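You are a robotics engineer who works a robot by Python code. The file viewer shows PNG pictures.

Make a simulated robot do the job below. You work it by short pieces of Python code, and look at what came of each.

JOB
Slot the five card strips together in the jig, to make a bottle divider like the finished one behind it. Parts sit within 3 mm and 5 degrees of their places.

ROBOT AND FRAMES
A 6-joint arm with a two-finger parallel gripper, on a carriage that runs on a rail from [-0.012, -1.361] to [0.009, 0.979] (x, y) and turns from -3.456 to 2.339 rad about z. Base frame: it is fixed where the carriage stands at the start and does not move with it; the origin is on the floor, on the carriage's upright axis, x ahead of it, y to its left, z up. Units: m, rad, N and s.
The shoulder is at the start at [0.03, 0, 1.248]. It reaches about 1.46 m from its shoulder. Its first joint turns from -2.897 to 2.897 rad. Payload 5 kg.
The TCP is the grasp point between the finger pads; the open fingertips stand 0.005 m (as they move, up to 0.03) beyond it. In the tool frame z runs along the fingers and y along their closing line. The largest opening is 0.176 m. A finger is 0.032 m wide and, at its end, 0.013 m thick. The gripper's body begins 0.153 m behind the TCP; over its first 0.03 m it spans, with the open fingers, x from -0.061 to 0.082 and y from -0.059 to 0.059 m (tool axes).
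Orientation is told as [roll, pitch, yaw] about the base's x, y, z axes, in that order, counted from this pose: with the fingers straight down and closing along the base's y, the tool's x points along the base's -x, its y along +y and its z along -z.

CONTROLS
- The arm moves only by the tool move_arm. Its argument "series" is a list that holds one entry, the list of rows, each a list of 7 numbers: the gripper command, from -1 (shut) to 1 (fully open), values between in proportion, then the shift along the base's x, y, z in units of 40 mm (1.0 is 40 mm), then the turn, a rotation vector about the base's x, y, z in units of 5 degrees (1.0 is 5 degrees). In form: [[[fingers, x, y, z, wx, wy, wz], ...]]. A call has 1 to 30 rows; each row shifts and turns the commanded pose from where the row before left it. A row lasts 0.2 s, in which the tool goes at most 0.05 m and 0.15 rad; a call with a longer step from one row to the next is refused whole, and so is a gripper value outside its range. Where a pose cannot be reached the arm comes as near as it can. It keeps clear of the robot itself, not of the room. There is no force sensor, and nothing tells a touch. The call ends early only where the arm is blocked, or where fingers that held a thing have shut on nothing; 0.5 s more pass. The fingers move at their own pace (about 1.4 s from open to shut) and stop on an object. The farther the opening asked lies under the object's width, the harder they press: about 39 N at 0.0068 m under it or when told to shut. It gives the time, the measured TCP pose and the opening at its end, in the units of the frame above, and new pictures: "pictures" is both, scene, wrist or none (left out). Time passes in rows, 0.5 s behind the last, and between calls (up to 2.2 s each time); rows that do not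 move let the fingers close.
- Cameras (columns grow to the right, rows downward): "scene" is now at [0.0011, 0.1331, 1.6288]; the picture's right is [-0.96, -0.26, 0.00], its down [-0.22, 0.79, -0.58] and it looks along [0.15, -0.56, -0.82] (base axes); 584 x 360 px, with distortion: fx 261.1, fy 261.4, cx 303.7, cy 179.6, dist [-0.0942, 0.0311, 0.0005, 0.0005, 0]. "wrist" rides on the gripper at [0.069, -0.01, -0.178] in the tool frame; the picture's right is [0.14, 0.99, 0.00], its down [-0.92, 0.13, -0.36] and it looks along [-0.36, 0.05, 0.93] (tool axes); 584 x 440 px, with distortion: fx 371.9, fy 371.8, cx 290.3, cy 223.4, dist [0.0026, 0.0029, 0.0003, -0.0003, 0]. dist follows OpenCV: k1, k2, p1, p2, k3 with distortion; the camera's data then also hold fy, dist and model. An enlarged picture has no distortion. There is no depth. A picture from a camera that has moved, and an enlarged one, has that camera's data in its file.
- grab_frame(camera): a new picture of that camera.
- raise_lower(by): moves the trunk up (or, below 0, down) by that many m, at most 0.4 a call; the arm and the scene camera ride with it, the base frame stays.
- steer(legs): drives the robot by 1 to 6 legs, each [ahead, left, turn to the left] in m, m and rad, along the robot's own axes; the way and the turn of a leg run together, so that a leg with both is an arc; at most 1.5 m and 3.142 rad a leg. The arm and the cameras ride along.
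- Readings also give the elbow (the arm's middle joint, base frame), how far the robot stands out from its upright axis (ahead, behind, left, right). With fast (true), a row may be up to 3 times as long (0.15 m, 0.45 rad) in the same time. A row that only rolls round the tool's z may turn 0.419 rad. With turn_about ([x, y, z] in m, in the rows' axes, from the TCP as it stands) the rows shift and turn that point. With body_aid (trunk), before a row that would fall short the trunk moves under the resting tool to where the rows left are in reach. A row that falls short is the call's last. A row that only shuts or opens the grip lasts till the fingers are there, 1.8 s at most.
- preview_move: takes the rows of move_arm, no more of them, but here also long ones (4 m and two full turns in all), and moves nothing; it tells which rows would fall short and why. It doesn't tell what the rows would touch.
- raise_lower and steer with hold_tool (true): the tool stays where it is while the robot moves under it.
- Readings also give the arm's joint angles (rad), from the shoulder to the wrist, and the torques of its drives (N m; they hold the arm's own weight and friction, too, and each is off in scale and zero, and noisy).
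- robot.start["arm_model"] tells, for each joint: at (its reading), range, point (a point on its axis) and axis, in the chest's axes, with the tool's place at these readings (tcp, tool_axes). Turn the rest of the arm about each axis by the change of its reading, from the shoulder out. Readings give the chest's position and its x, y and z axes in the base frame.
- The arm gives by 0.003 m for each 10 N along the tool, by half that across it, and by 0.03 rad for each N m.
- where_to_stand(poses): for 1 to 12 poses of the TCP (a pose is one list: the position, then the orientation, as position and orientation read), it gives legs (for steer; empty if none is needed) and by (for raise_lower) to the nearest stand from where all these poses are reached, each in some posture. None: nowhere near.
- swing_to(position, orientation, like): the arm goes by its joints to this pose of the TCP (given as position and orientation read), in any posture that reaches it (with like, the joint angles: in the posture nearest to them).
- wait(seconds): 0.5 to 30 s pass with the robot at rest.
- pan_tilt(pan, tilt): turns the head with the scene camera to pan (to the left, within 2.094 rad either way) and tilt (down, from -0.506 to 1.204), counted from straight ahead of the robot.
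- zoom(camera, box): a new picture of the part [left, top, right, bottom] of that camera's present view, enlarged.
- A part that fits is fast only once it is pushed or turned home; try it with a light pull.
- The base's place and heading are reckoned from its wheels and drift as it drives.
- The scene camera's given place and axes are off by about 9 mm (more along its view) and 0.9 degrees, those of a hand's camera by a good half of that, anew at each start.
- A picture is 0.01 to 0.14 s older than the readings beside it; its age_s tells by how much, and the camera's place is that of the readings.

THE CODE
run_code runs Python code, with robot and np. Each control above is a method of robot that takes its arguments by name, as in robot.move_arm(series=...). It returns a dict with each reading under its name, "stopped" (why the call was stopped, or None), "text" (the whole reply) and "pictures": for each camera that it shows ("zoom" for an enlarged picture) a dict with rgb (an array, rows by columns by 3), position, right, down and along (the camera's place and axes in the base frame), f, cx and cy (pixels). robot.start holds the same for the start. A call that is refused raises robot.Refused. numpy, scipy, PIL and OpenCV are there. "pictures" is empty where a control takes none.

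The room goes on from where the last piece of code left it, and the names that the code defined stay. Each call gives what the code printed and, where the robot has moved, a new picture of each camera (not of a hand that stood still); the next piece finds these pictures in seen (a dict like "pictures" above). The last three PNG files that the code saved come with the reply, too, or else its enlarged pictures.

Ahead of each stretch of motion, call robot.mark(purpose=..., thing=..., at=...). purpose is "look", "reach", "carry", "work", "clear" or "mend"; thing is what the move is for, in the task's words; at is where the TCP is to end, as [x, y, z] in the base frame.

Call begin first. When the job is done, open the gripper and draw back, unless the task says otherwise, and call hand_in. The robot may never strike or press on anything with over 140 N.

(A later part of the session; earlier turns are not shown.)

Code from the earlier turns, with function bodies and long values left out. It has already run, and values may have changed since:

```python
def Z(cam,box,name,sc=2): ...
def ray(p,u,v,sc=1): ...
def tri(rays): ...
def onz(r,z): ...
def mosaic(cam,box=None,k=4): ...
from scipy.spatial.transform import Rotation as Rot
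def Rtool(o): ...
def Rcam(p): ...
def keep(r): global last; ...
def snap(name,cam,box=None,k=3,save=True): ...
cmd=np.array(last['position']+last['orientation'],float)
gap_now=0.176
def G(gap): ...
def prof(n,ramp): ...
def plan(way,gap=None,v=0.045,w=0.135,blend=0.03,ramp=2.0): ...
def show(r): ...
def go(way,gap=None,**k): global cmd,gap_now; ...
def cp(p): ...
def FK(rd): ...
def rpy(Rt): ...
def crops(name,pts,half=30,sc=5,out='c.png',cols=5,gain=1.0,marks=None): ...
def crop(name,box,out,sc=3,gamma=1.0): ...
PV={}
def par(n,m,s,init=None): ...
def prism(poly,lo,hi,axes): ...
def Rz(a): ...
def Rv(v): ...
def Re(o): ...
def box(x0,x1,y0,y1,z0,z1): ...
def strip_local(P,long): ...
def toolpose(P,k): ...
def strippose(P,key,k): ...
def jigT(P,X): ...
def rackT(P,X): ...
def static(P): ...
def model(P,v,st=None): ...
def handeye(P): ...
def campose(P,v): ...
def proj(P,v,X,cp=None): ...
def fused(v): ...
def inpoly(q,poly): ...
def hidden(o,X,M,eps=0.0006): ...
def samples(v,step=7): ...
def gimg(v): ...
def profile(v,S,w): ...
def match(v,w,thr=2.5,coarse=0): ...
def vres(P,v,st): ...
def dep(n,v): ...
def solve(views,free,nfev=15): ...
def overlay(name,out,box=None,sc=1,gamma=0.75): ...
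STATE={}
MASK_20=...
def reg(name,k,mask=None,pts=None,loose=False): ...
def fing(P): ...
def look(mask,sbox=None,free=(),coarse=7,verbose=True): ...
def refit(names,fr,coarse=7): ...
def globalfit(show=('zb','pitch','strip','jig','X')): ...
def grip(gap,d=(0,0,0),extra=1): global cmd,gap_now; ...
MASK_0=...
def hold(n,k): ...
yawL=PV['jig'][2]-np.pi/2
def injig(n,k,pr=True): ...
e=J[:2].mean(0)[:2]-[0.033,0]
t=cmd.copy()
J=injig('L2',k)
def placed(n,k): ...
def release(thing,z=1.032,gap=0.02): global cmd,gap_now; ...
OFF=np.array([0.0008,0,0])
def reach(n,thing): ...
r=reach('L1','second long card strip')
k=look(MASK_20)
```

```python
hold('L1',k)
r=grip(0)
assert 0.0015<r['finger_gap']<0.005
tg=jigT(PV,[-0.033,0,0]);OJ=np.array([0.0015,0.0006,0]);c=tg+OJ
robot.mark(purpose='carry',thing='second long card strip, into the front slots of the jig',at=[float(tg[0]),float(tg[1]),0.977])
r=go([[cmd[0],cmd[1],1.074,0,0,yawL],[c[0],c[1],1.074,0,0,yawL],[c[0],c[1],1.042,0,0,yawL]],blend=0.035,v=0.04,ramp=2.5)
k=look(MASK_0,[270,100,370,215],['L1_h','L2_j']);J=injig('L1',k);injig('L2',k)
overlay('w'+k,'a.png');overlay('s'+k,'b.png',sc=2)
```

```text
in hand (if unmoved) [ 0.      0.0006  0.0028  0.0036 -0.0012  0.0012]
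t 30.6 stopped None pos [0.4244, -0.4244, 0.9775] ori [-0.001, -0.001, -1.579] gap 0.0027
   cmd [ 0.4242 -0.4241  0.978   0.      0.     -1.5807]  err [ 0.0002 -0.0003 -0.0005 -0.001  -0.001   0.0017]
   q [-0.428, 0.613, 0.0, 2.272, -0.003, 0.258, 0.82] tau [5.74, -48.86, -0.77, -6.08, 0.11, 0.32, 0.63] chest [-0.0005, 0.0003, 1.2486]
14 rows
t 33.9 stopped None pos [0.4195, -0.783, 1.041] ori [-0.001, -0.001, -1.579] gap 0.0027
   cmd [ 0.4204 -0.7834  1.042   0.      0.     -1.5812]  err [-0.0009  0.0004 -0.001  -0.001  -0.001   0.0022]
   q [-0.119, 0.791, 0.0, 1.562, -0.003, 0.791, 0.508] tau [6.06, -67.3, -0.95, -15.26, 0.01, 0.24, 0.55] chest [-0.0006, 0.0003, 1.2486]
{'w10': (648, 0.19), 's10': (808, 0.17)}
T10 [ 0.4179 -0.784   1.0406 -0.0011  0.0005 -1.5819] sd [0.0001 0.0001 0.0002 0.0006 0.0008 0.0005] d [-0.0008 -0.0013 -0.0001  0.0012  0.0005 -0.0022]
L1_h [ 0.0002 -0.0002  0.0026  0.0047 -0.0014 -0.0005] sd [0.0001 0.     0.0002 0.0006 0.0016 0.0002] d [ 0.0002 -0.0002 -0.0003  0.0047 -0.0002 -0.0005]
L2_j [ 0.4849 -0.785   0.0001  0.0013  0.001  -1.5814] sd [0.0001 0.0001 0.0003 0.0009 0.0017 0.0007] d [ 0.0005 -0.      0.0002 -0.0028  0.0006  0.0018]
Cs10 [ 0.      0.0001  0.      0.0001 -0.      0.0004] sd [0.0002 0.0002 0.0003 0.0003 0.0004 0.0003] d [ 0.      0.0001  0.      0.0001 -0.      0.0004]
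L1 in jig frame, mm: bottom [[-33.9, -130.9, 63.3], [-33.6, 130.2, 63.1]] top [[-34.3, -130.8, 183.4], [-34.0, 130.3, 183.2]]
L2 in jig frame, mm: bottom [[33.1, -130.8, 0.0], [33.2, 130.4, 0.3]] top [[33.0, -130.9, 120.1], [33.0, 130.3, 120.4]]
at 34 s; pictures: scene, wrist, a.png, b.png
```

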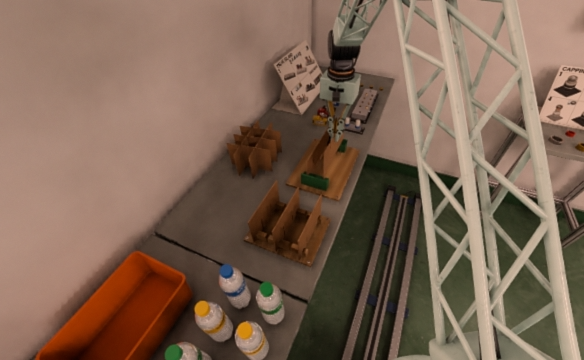

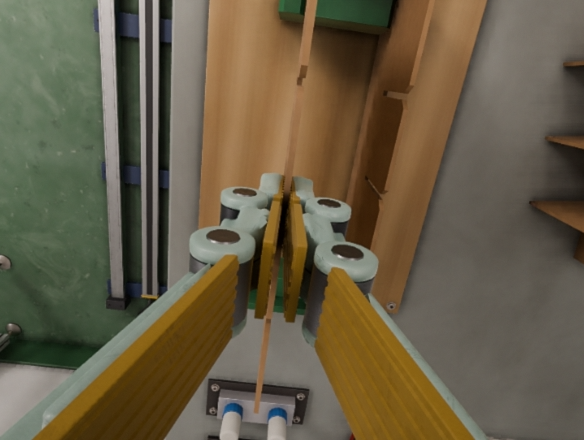

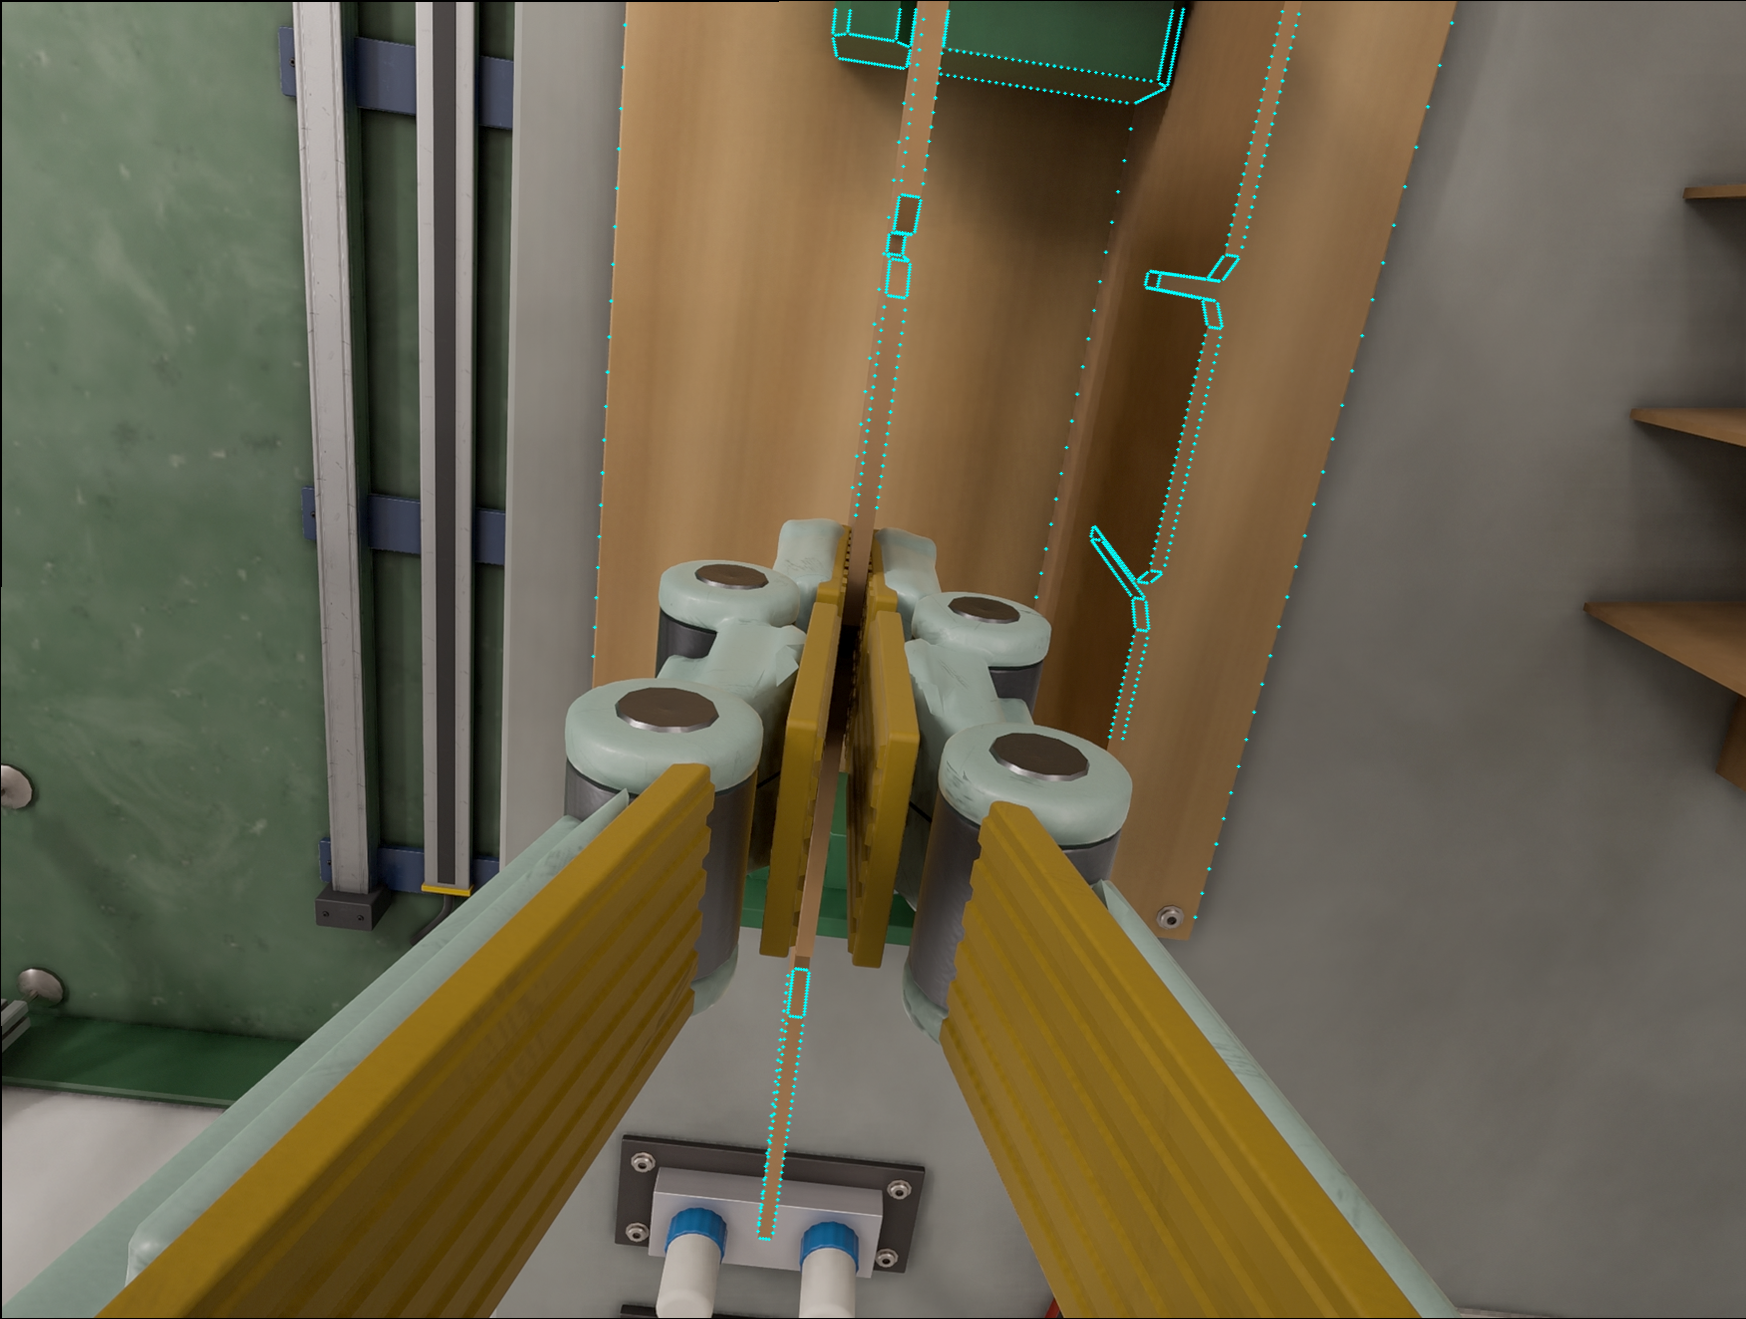

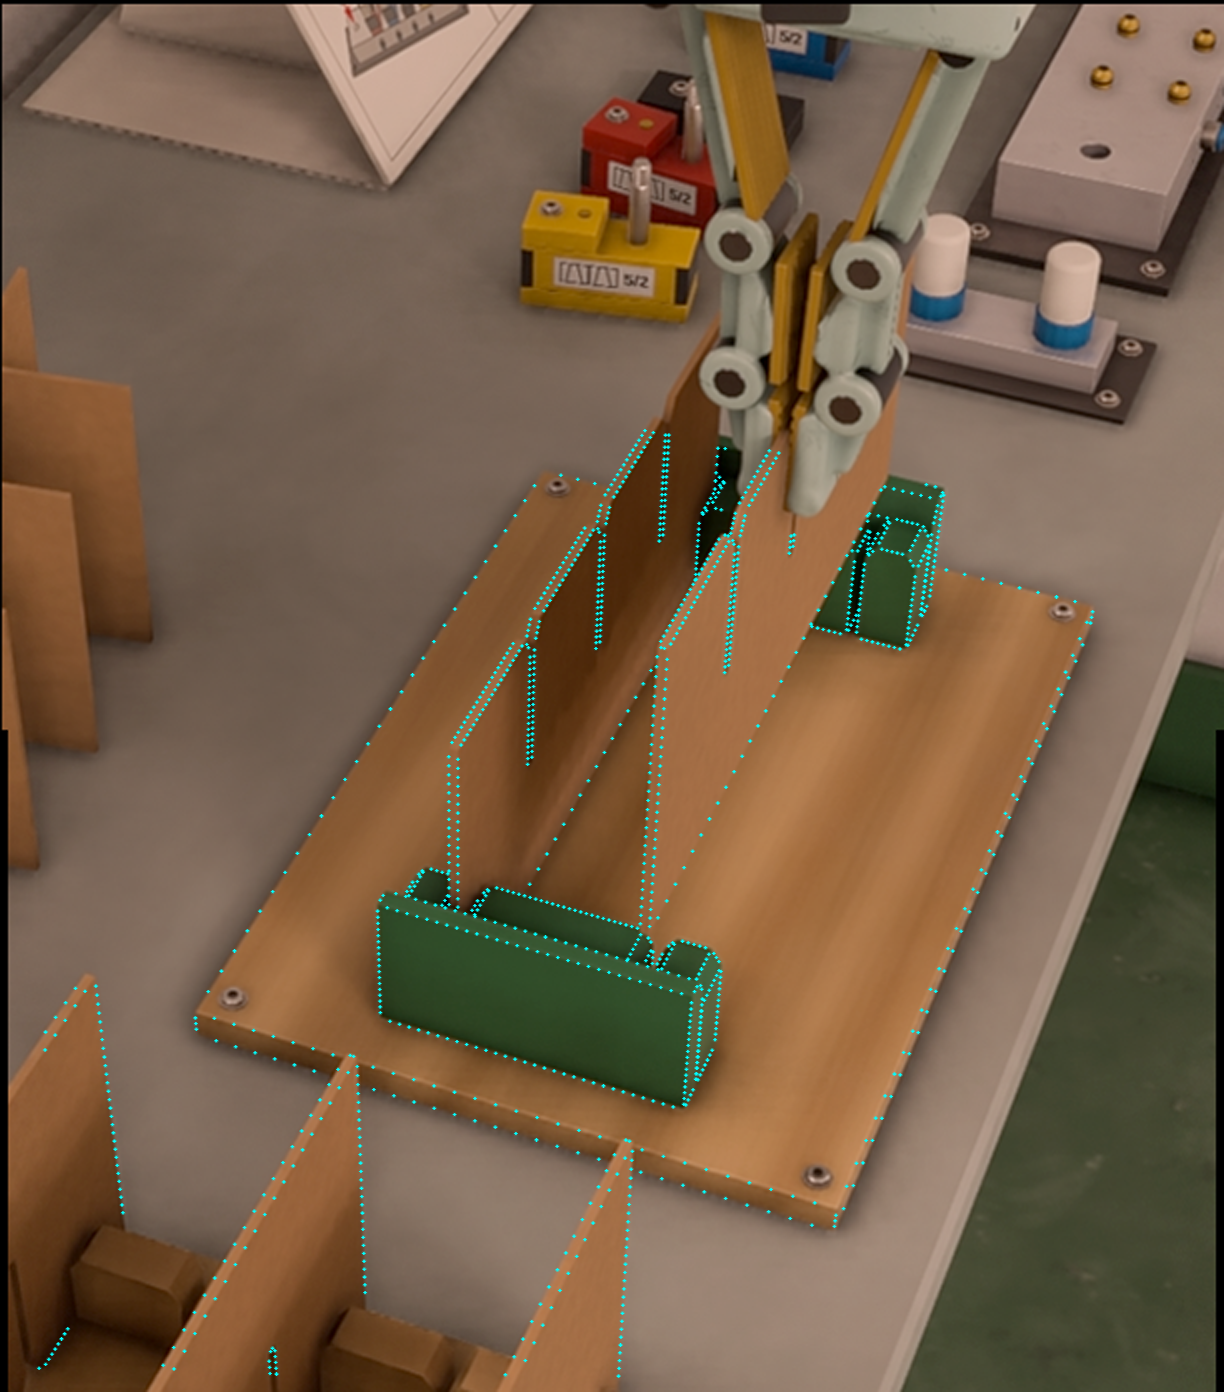

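```python
SB=[270,100,370,215]
t=cmd.copy();t[0]+=0.0007;t[1]+=0.0007;t1=t.copy();t1[2]=1.032;t[2]=1.008
r=go([t1,t],v=0.009,blend=0.004)
k=look(MASK_0,SB,['L1_h']);J=injig('L1',k)
assert r['stopped'] is None and J[:2,2].max()<0.034 and abs(J[0,2]-J[1,2])<0.005
t=cmd.copy();t[2]-=J[:2,2].mean()+0.0012
r=go([t],v=0.009)
k=look(MASK_0,SB,['L1_h']);J=injig('L1',k)
overlay('s'+k,'b.png',sc=2)
```

```text
6 rows
t 35.3 stopped None pos [0.4221, -0.7835, 1.0077] ori [-0.002, -0.001, -1.579] gap 0.0027
   cmd [ 0.4211 -0.7827  1.008   0.      0.     -1.5812]  err [ 0.001  -0.0008 -0.0003 -0.002  -0.001   0.0022]
   q [-0.12, 0.826, 0.0, 1.569, -0.003, 0.747, 0.51] tau [5.29, -69.34, -0.8, -14.69, 0.14, 0.63, 0.46] chest [-0.0005, 0.0002, 1.2485]
{'w11': (649, 0.26), 's11': (720, 0.18)}
T11 [ 0.4202 -0.7833  1.0079 -0.0022  0.0017 -1.5806] sd [0.     0.0001 0.0001 0.0004 0.0005 0.0003] d [-0.0014 -0.0001  0.0002 -0.0006  0.0017 -0.0005]
L1_h [ 0.0003  0.0001  0.0027 -0.0048  0.0014  0.    ] sd [0.0001 0.     0.0002 0.0006 0.0015 0.0002] d [ 0.0002  0.0001 -0.0001 -0.0048  0.0027  0.    ]
Cs11 [ 0.      0.0001  0.      0.0001 -0.      0.0002] sd [0.0002 0.0003 0.0003 0.0003 0.0003 0.0002] d [ 0.      0.0001  0.      0.0001 -0.      0.0002]
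L1 in jig frame, mm: bottom [[-32.4, -129.8, 30.2], [-32.5, 131.4, 31.0]] top [[-31.5, -130.2, 150.3], [-31.7, 131.0, 151.1]]
6 rows
t 36.7 stopped None pos [0.4208, -0.7831, 0.9781] ori [-0.001, 0.0, -1.579] gap 0.0027
   cmd [ 0.4211 -0.7827  0.9762  0.      0.     -1.5812]  err [-0.0003 -0.0004  0.0019 -0.001   0.      0.0022]
   q [-0.119, 0.859, 0.0, 1.578, -0.002, 0.709, 0.51] tau [5.66, -64.93, -0.87, -12.7, -0.05, -0.27, 0.61] chest [-0.0007, 0.0006, 1.2486]
{'w12': (742, 0.28), 's12': (665, 0.16)}
T12 [ 0.4199 -0.7833  0.9773 -0.0014  0.0027 -1.5813] sd [0.     0.     0.0001 0.0004 0.0003 0.0003] d [-0.0004 -0.0006  0.0001  0.0004  0.0013 -0.0007]
L1_h [ 0.0002  0.0001  0.0027 -0.0047 -0.0004  0.0007] sd [0.0001 0.     0.0002 0.0006 0.0018 0.0002] d [ 0.0002  0.0001 -0.0001 -0.0047  0.0008  0.0007]
Cs12 [-0.      0.0001 -0.      0.0001 -0.      0.0002] sd [0.0002 0.0003 0.0003 0.0003 0.0004 0.0003] d [-0.      0.0001 -0.      0.0001 -0.      0.0002]
L1 in jig frame, mm: bottom [[-32.6, -129.9, -0.3], [-32.8, 131.3, 0.3]] top [[-31.9, -130.1, 119.8], [-32.0, 131.0, 120.4]]
at 37 s; pictures: scene, wrist, b.png
```

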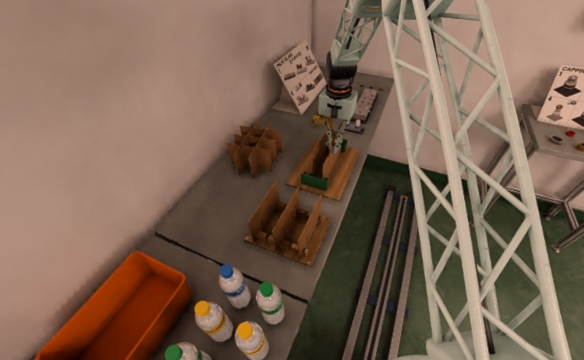

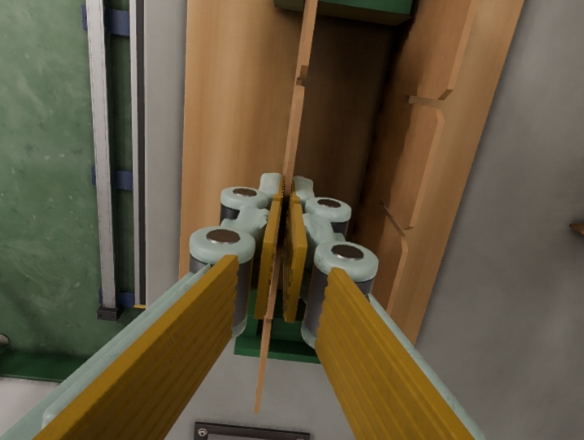

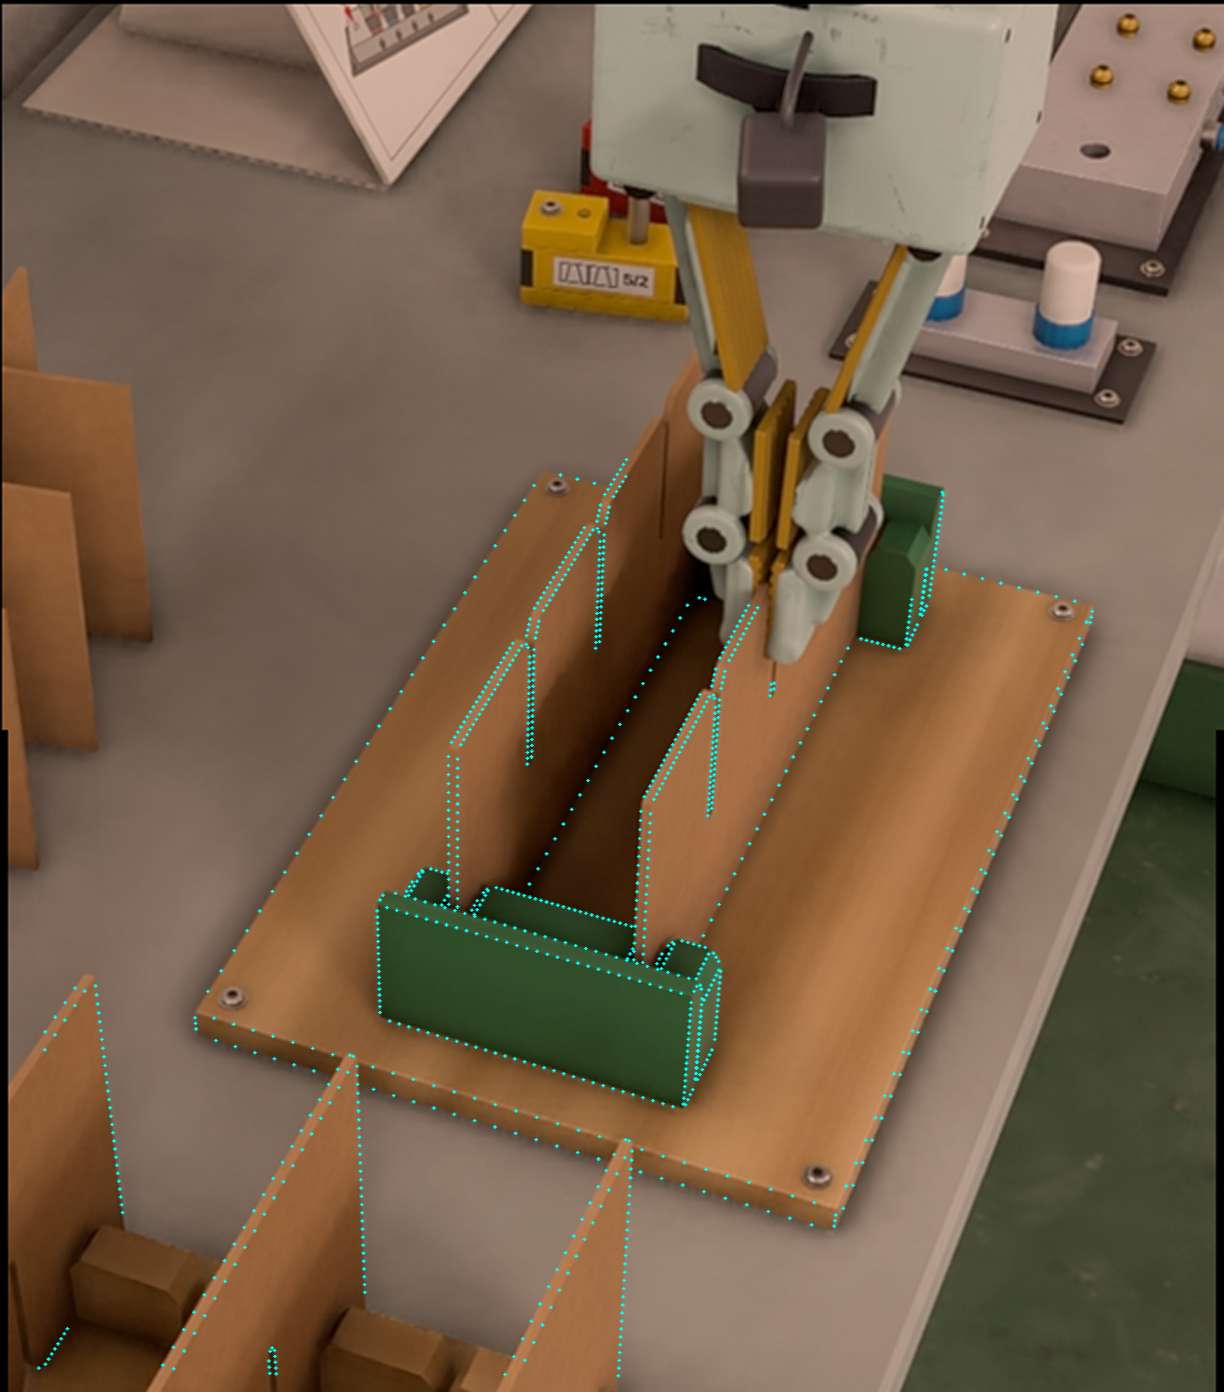

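```python
placed('L1',k)
r=release('second long card strip in the jig')
assert r['stopped'] is None and r['finger_gap']>0.015
OFF=np.array([0.0012,0,0])
r=reach('S1','first short card strip')
k=look(MASK_20)
overlay('w'+k,'a.png');print(PV['S1_r'])
```

```text
t 38.6 stopped None pos [0.4219, -0.7824, 1.0312] ori [-0.001, -0.001, -1.579] gap 0.0199
   cmd [ 0.4211 -0.7827  1.032   0.      0.     -1.5812]  err [ 0.0008  0.0003 -0.0008 -0.001  -0.001   0.0022]
   q [-0.12, 0.801, 0.0, 1.564, -0.002, 0.778, 0.511] tau [6.42, -67.33, -0.63, -15.23, 0.13, 0.3, 0.52] chest [-0.0005, 0.0003, 1.2485]
13 rows
t 41.7 stopped None pos [0.3818, -0.426, 0.9785] ori [-0.002, 0.0, -1.579] gap 0.0199
   cmd [ 0.3826 -0.4237  0.978   0.      0.     -1.5807]  err [-0.0008 -0.0023  0.0005 -0.002   0.      0.0017]
   q [-0.372, 0.597, 0.0, 2.334, -0.007, 0.215, 0.768] tau [6.08, -46.81, -1.06, -5.05, 0.08, 0.34, 0.59] chest [-0.0007, 0.0005, 1.2486]
{'w13': (884, 0.2)}
T13 [ 0.3814 -0.4253  0.977  -0.0021  0.0015 -1.5813] sd [0.     0.     0.     0.0002 0.0003 0.0002] d [ 0.0002  0.0004 -0.001   0.0005  0.0007 -0.0008]
[ 0.3814 -0.4237 -0.      0.001   0.     -1.5807]
at 42 s; pictures: scene, wrist, a.png
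```

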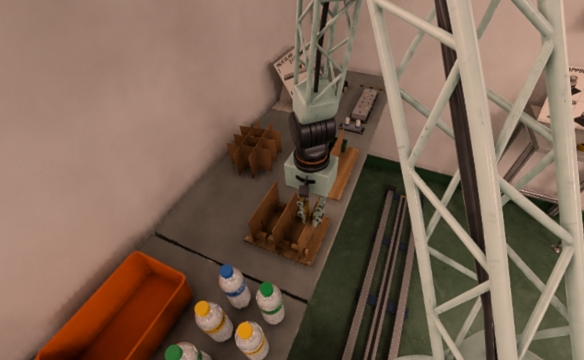

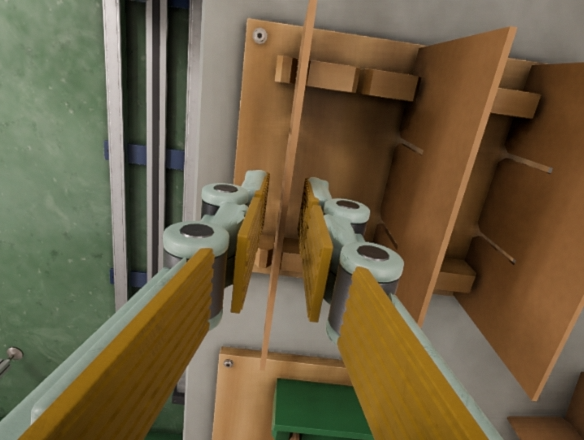

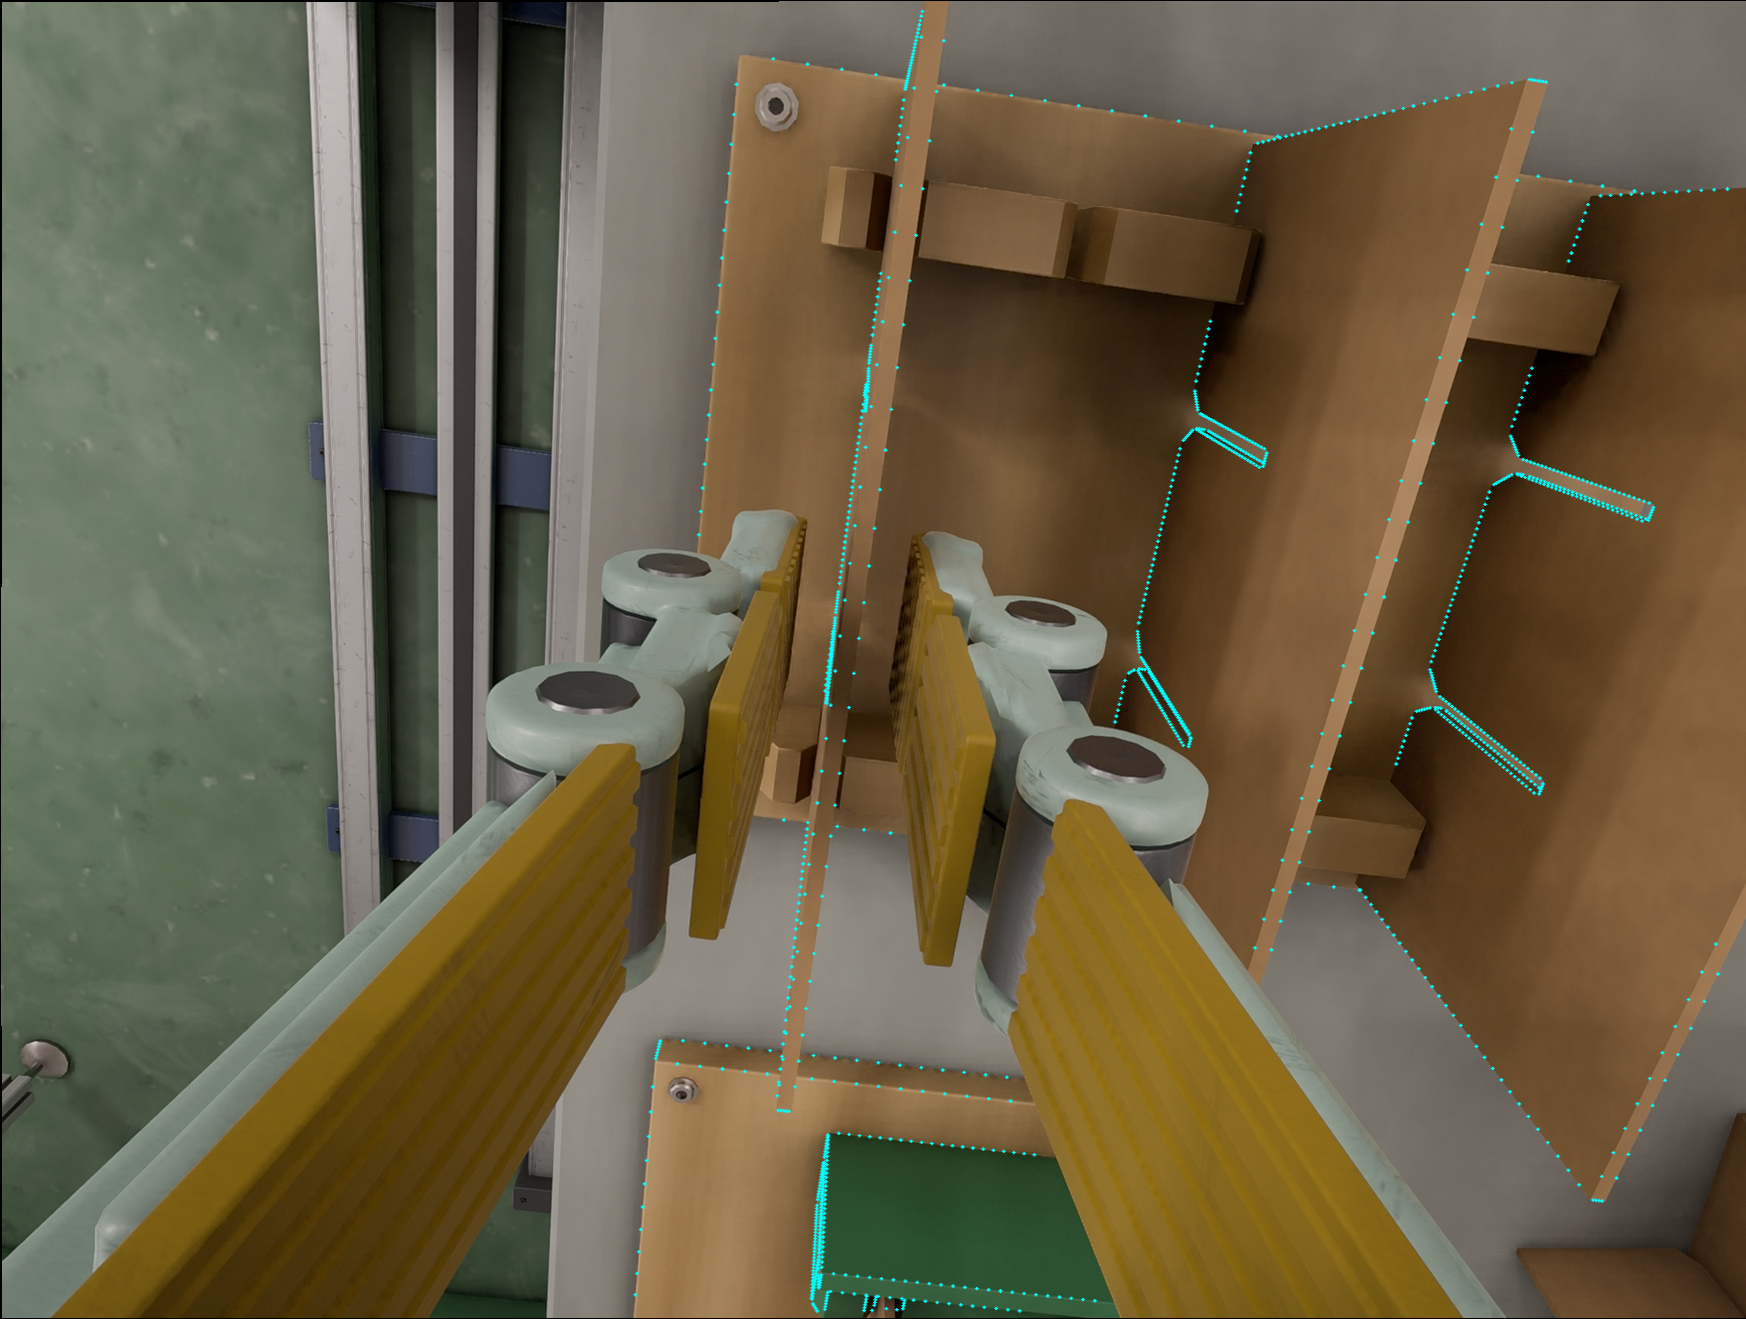

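```python
yawS=PV['jig'][2]
def carry_short(n,v,thing):
    tg=jigT(PV,[0,v,0]);tg[:2]-=(Rz(yawS)@PV[n+'_h'][:3])[:2];c=tg+OJ
    robot.mark(purpose='carry',thing=thing,at=[float(tg[0]),float(tg[1]),0.977])
    way=[[cmd[0],cmd[1],1.135,0,0,cmd[5]],[c[0],c[1],1.135,0,0,yawS],[c[0],c[1],1.107,0,0,yawS]]
    kw=dict(blend=0.03,v=0.042,w=0.14,ramp=3)
    pv=robot.preview_move(series=[plan(way,**kw)[0]])['text'];print(pv);assert 'every row is in reach' in pv
    return go(way,**kw)
hold('S1',k)
r=grip(0)
assert 0.0015<r['finger_gap']<0.005
OJ=np.array([0.0015,0.0005,0])
r=carry_short('S1',-0.066,'first short card strip, into the far slots of the long strips')
SB=[270,85,385,210]
k=look(MASK_0,SB,['S1_h','L2_j','L1_j']);J=injig('S1',k);injig('L2',k);injig('L1',k)
overlay('w'+k,'a.png');overlay('s'+k,'b.png',sc=2)
```

```text
in hand (if unmoved) [-0.0016 -0.0001  0.003   0.0031 -0.0014  0.0007]
t 42.4 stopped None pos [0.3822, -0.426, 0.9783] ori [-0.001, 0.0, -1.579] gap 0.0028
   cmd [ 0.3826 -0.4237  0.978   0.      0.     -1.5807]  err [-0.0004 -0.0023  0.0003 -0.001   0.      0.0017]
   q [-0.372, 0.595, 0.0, 2.334, -0.003, 0.215, 0.764] tau [5.58, -47.23, -0.78, -6.05, 0.05, 0.37, 0.53] chest [-0.0005, 0.0003, 1.2486]
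every row is in reach
18 rows
t 46.5 stopped None pos [0.4539, -0.8518, 1.1055] ori [0.0, 0.0, -0.009] gap 0.0028
   cmd [ 0.4543 -0.8498  1.107   0.      0.     -0.0104]  err [-0.0004 -0.002  -0.0015  0.      0.      0.0014]
   q [-0.115, 0.836, 0.0, 1.295, 0.0, 1.009, -1.066] tau [6.06, -71.66, -0.66, -18.18, 0.17, 0.35, 0.59] chest [-0.0006, 0.0003, 1.2486]
{'w14': (1400, 0.24), 's14': (991, 0.22)}
T14 [ 0.4529 -0.8512  1.1051  0.0002 -0.0009 -0.0126] sd [0.0001 0.0001 0.0001 0.0005 0.0006 0.0002] d [-0.0005  0.0005 -0.0008  0.0011 -0.0006 -0.002 ]
S1_h [-0.0019 -0.0001  0.0035  0.0029 -0.0003 -0.0003] sd [0.0002 0.     0.0002 0.0005 0.0019 0.0004] d [-0.0003 -0.0001  0.0006  0.0029  0.0011 -0.0003]
L2_j [ 0.4848 -0.785  -0.0003  0.0008  0.0009 -1.5822] sd [0.0001 0.0001 0.0002 0.001  0.0017 0.0006] d [ 0.0004 -0.     -0.0002 -0.0032  0.0005  0.001 ]
L1_j [ 0.4188 -0.7833 -0.0002  0.0009  0.0001 -1.5811] sd [0.0001 0.0001 0.0002 0.0008 0.0021 0.0003] d [-0.0011  0.0002 -0.0002  0.007  -0.0022 -0.0006]
Cs14 [ 0.0001 -0.0001 -0.0001  0.0003 -0.0003  0.0001] sd [0.0002 0.0002 0.0003 0.0002 0.0004 0.0003] d [ 0.0001 -0.0001 -0.0001  0.0003 -0.0003  0.0001]
S1 in jig frame, mm: bottom [[32.9, -66.7, 128.6], [-33.1, -66.5, 128.5]] top [[32.8, -67.0, 248.7], [-33.3, -66.9, 248.6]]
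L2 in jig frame, mm: bottom [[32.9, -130.8, -0.4], [33.1, 130.4, -0.1]] top [[32.8, -130.9, 119.7], [33.1, 130.3, 120.0]]
L1 in jig frame, mm: bottom [[-33.0, -130.0, -0.2], [-33.0, 131.2, -0.2]] top [[-33.1, -130.0, 119.9], [-33.1, 131.2, 120.0]]
at 46 s; pictures: scene, wrist, a.png, b.png
```

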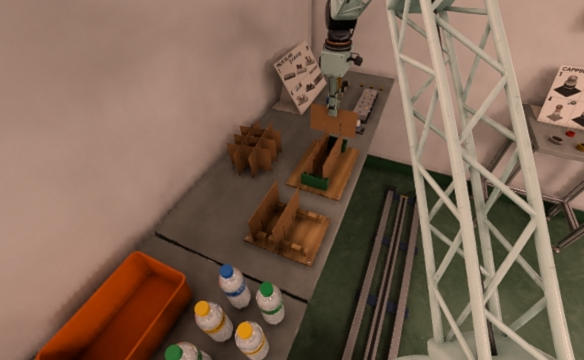

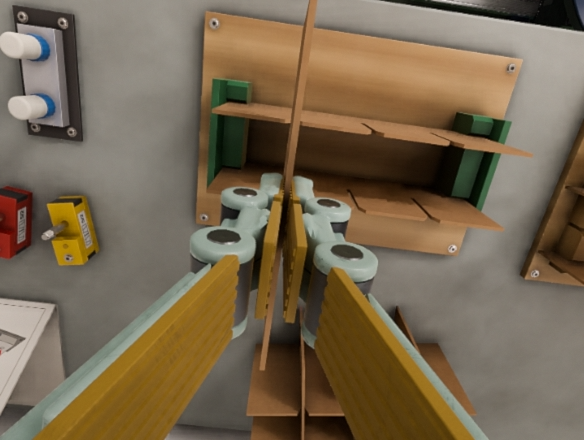

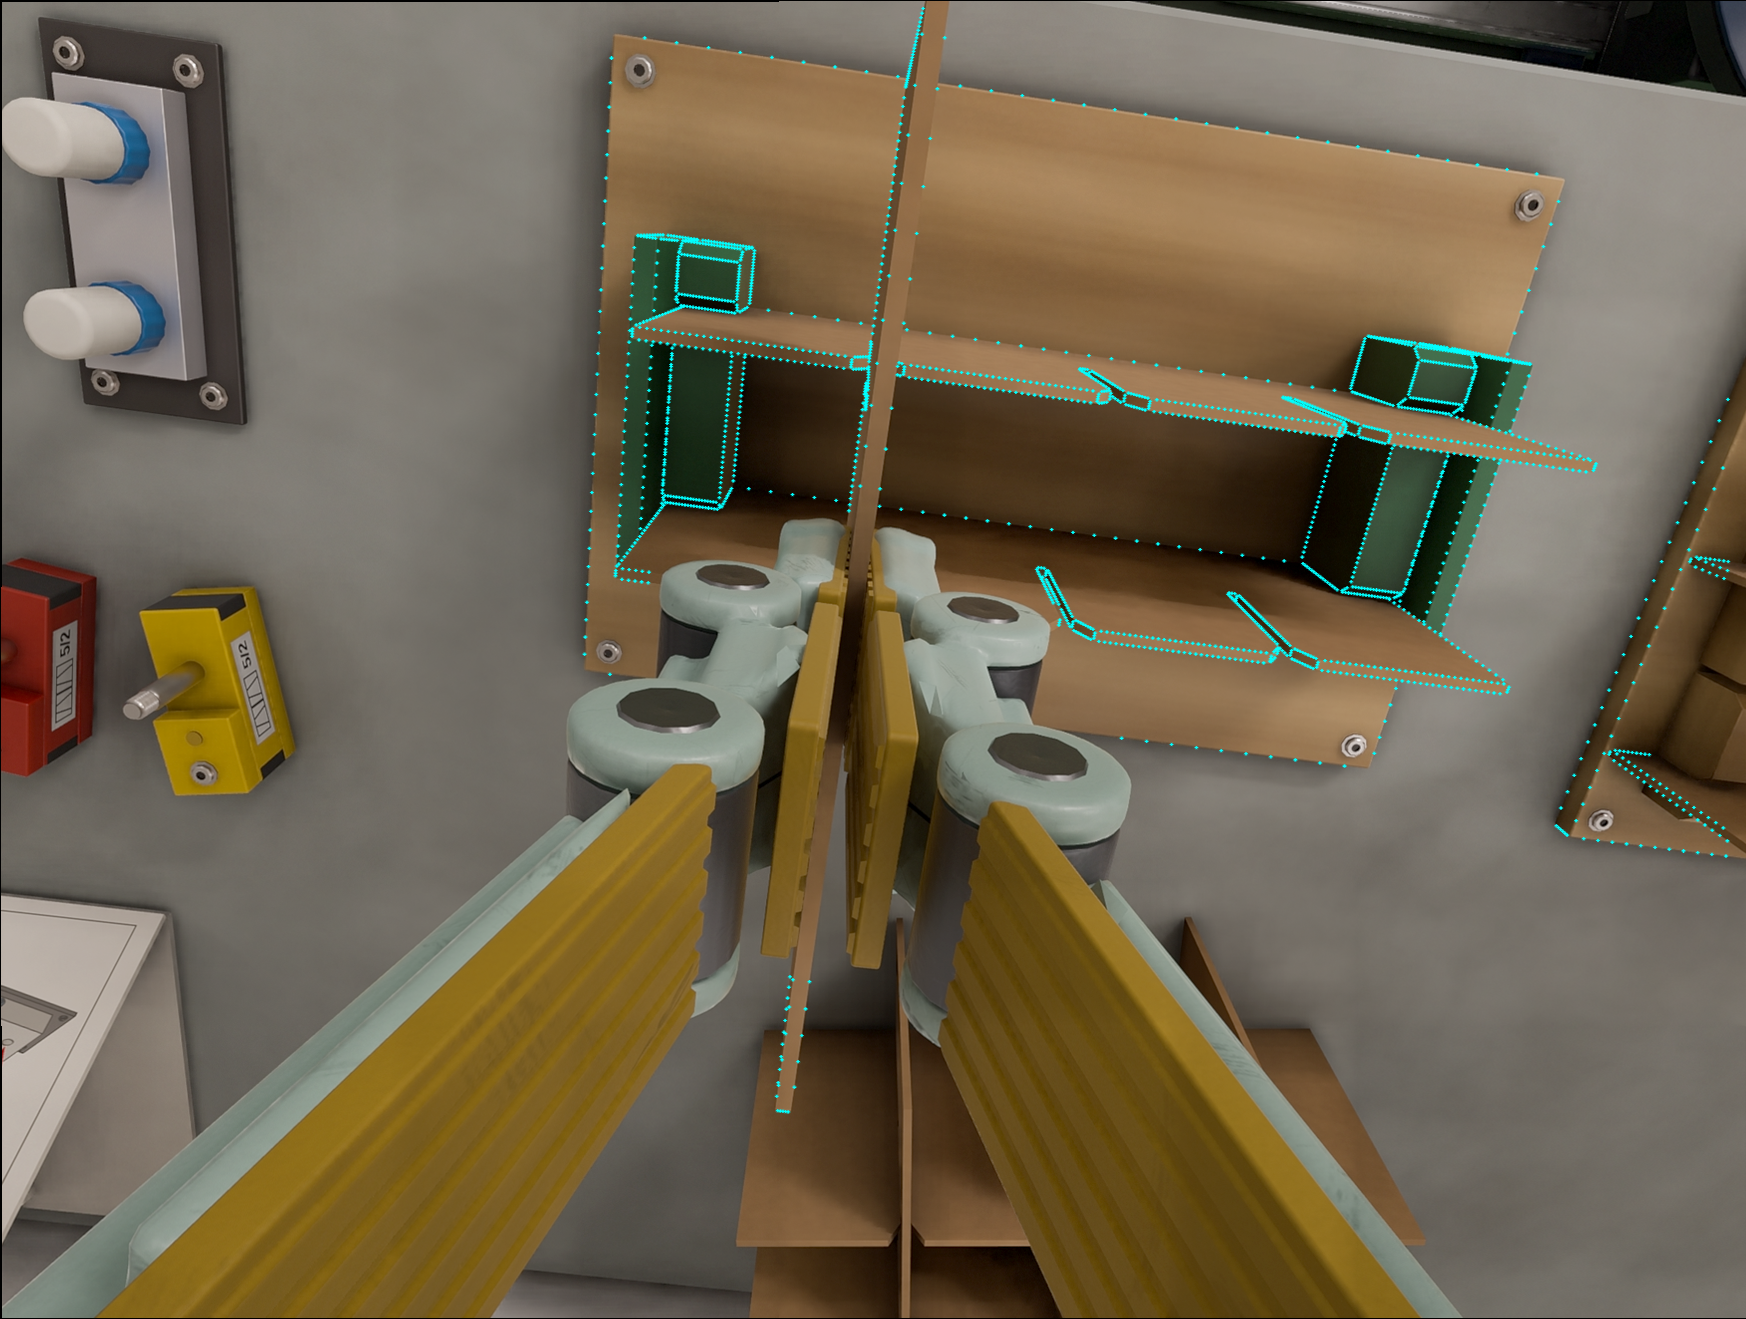

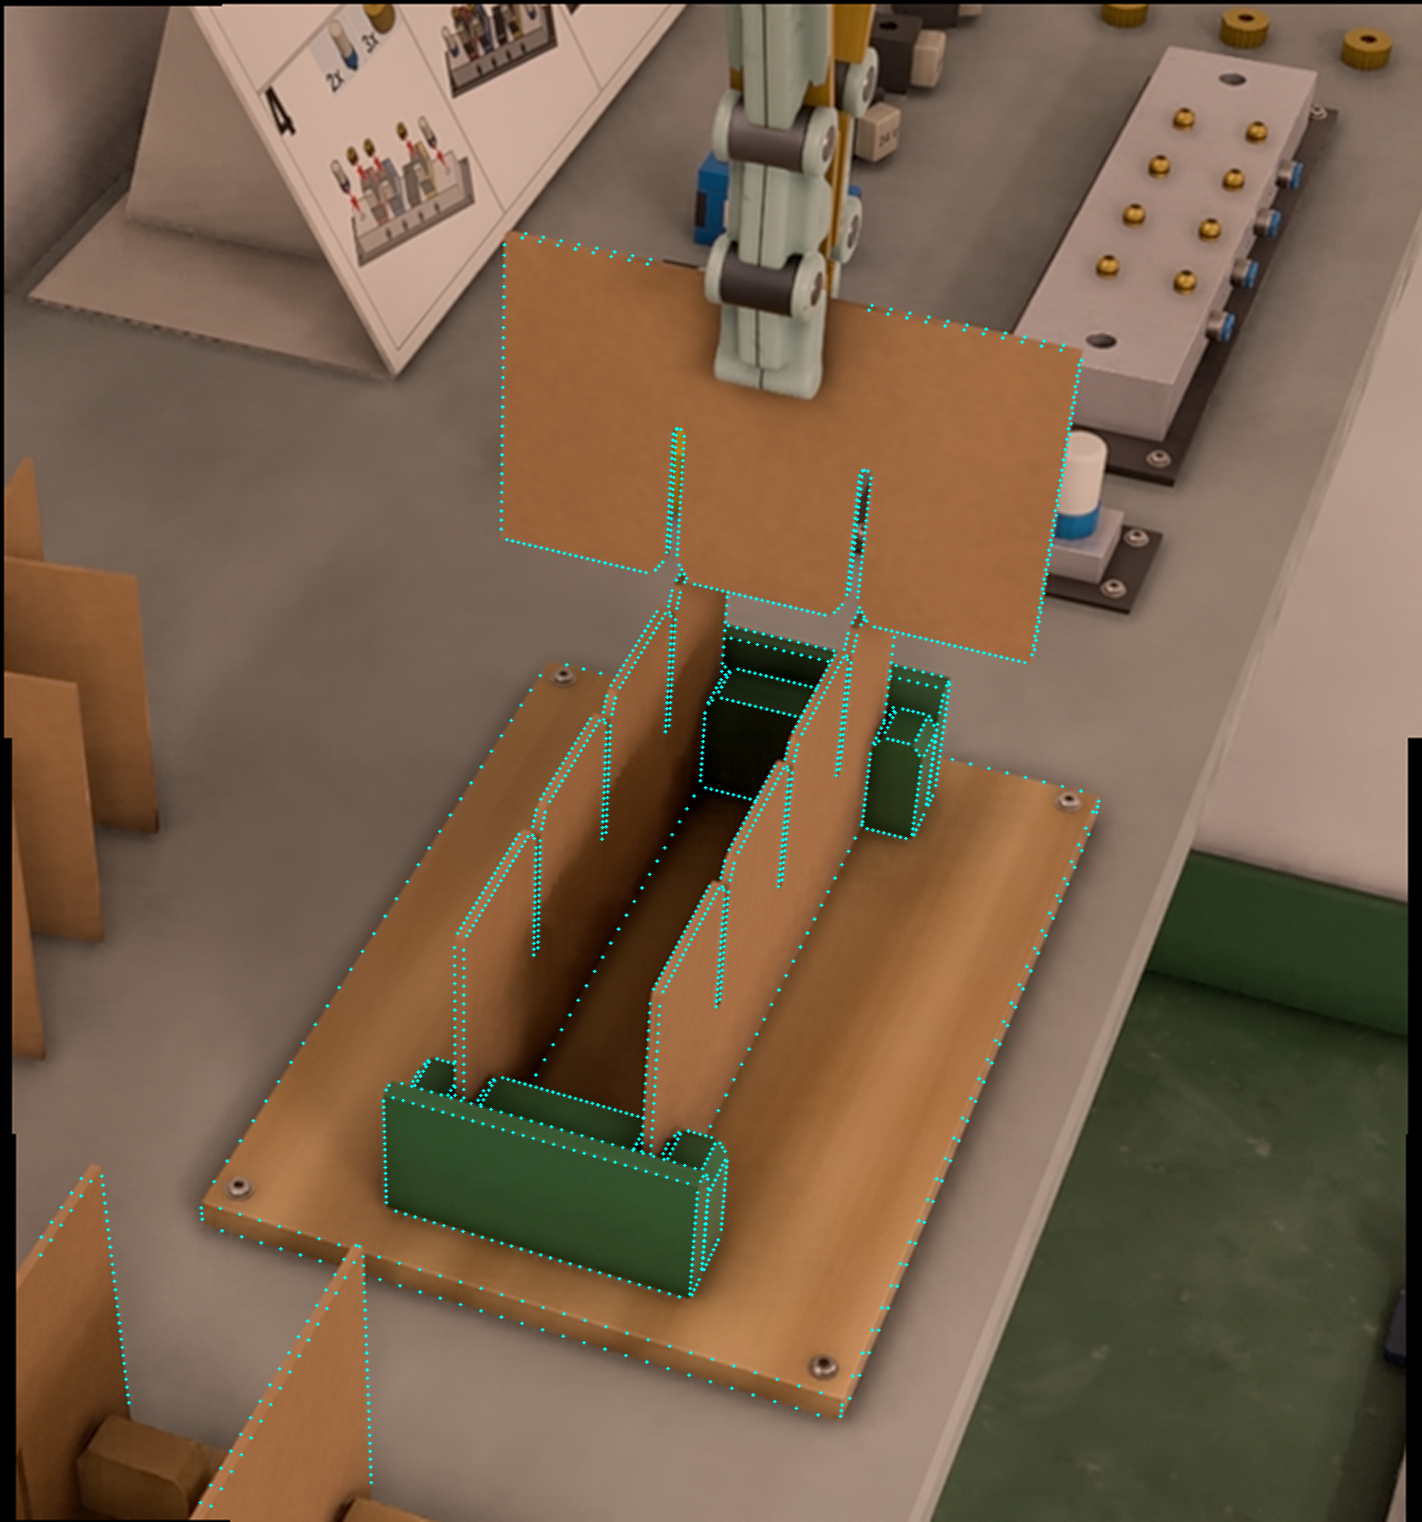

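```python
t=cmd.copy();t[1]+=0.0005;t1=t.copy();t1[2]-=0.01;t[2]-=J[:2,2].mean()-0.044
r=go([t1,t],v=0.012,blend=0.004,ramp=3)
k=look(MASK_0,SB,['S1_h','L2_j','L1_j']);J=injig('S1',k);injig('L2',k);injig('L1',k)
overlay('s'+k,'b.png',sc=2)
```

```text
10 rows
t 48.8 stopped None pos [0.4535, -0.8497, 1.0213] ori [0.002, 0.0, -0.011] gap 0.0028
   cmd [ 0.4543 -0.8493  1.0224  0.      0.     -0.0104]  err [-0.0008 -0.0004 -0.0011  0.002   0.     -0.0006]
   q [-0.115, 0.906, 0.0, 1.342, 0.002, 0.894, -1.065] tau [5.74, -74.42, -1.11, -17.83, 0.23, 0.35, 0.64] chest [-0.0005, 0.0003, 1.2486]
{'w15': (1423, 0.26), 's15': (774, 0.23)}
T15 [ 0.4528 -0.8495  1.0207  0.0005 -0.0014 -0.0136] sd [0.0001 0.0001 0.0001 0.0007 0.0006 0.0002] d [-0.0004  0.0002 -0.0007 -0.0007 -0.0004 -0.0008]
S1_h [-0.0018 -0.0001  0.0036  0.0027 -0.0023 -0.0003] sd [0.0002 0.     0.0002 0.0005 0.0022 0.0004] d [-0.0002 -0.0001  0.0006  0.0027 -0.0009 -0.0003]
L2_j [ 0.485  -0.7843 -0.0003  0.0003 -0.0009 -1.5815] sd [0.0001 0.0001 0.0001 0.0009 0.0012 0.0005] d [ 0.0006  0.0006 -0.0002 -0.0037 -0.0013  0.0017]
L1_j [ 0.4188 -0.783  -0.0002  0.001  -0.001  -1.5812] sd [0.0001 0.0001 0.0002 0.0008 0.0016 0.0003] d [-0.0011  0.0005 -0.0002  0.0071 -0.0033 -0.0006]
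Cs15 [ 0.     -0.     -0.0001  0.0001 -0.0001  0.0001] sd [0.0002 0.0003 0.0003 0.0003 0.0004 0.0003] d [ 0.     -0.     -0.0001  0.0001 -0.0001  0.0001]
S1 in jig frame, mm: bottom [[33.2, -65.0, 44.4], [-32.8, -64.8, 44.1]] top [[32.8, -65.4, 164.5], [-33.3, -65.2, 164.3]]
L2 in jig frame, mm: bottom [[33.1, -130.4, -0.1], [33.2, 130.8, -0.4]] top [[33.1, -130.3, 120.0], [33.2, 130.9, 119.7]]
L1 in jig frame, mm: bottom [[-32.9, -129.8, -0.1], [-32.9, 131.4, -0.3]] top [[-33.1, -129.7, 120.1], [-33.1, 131.5, 119.8]]
at 49 s; pictures: scene, wrist, b.png
```

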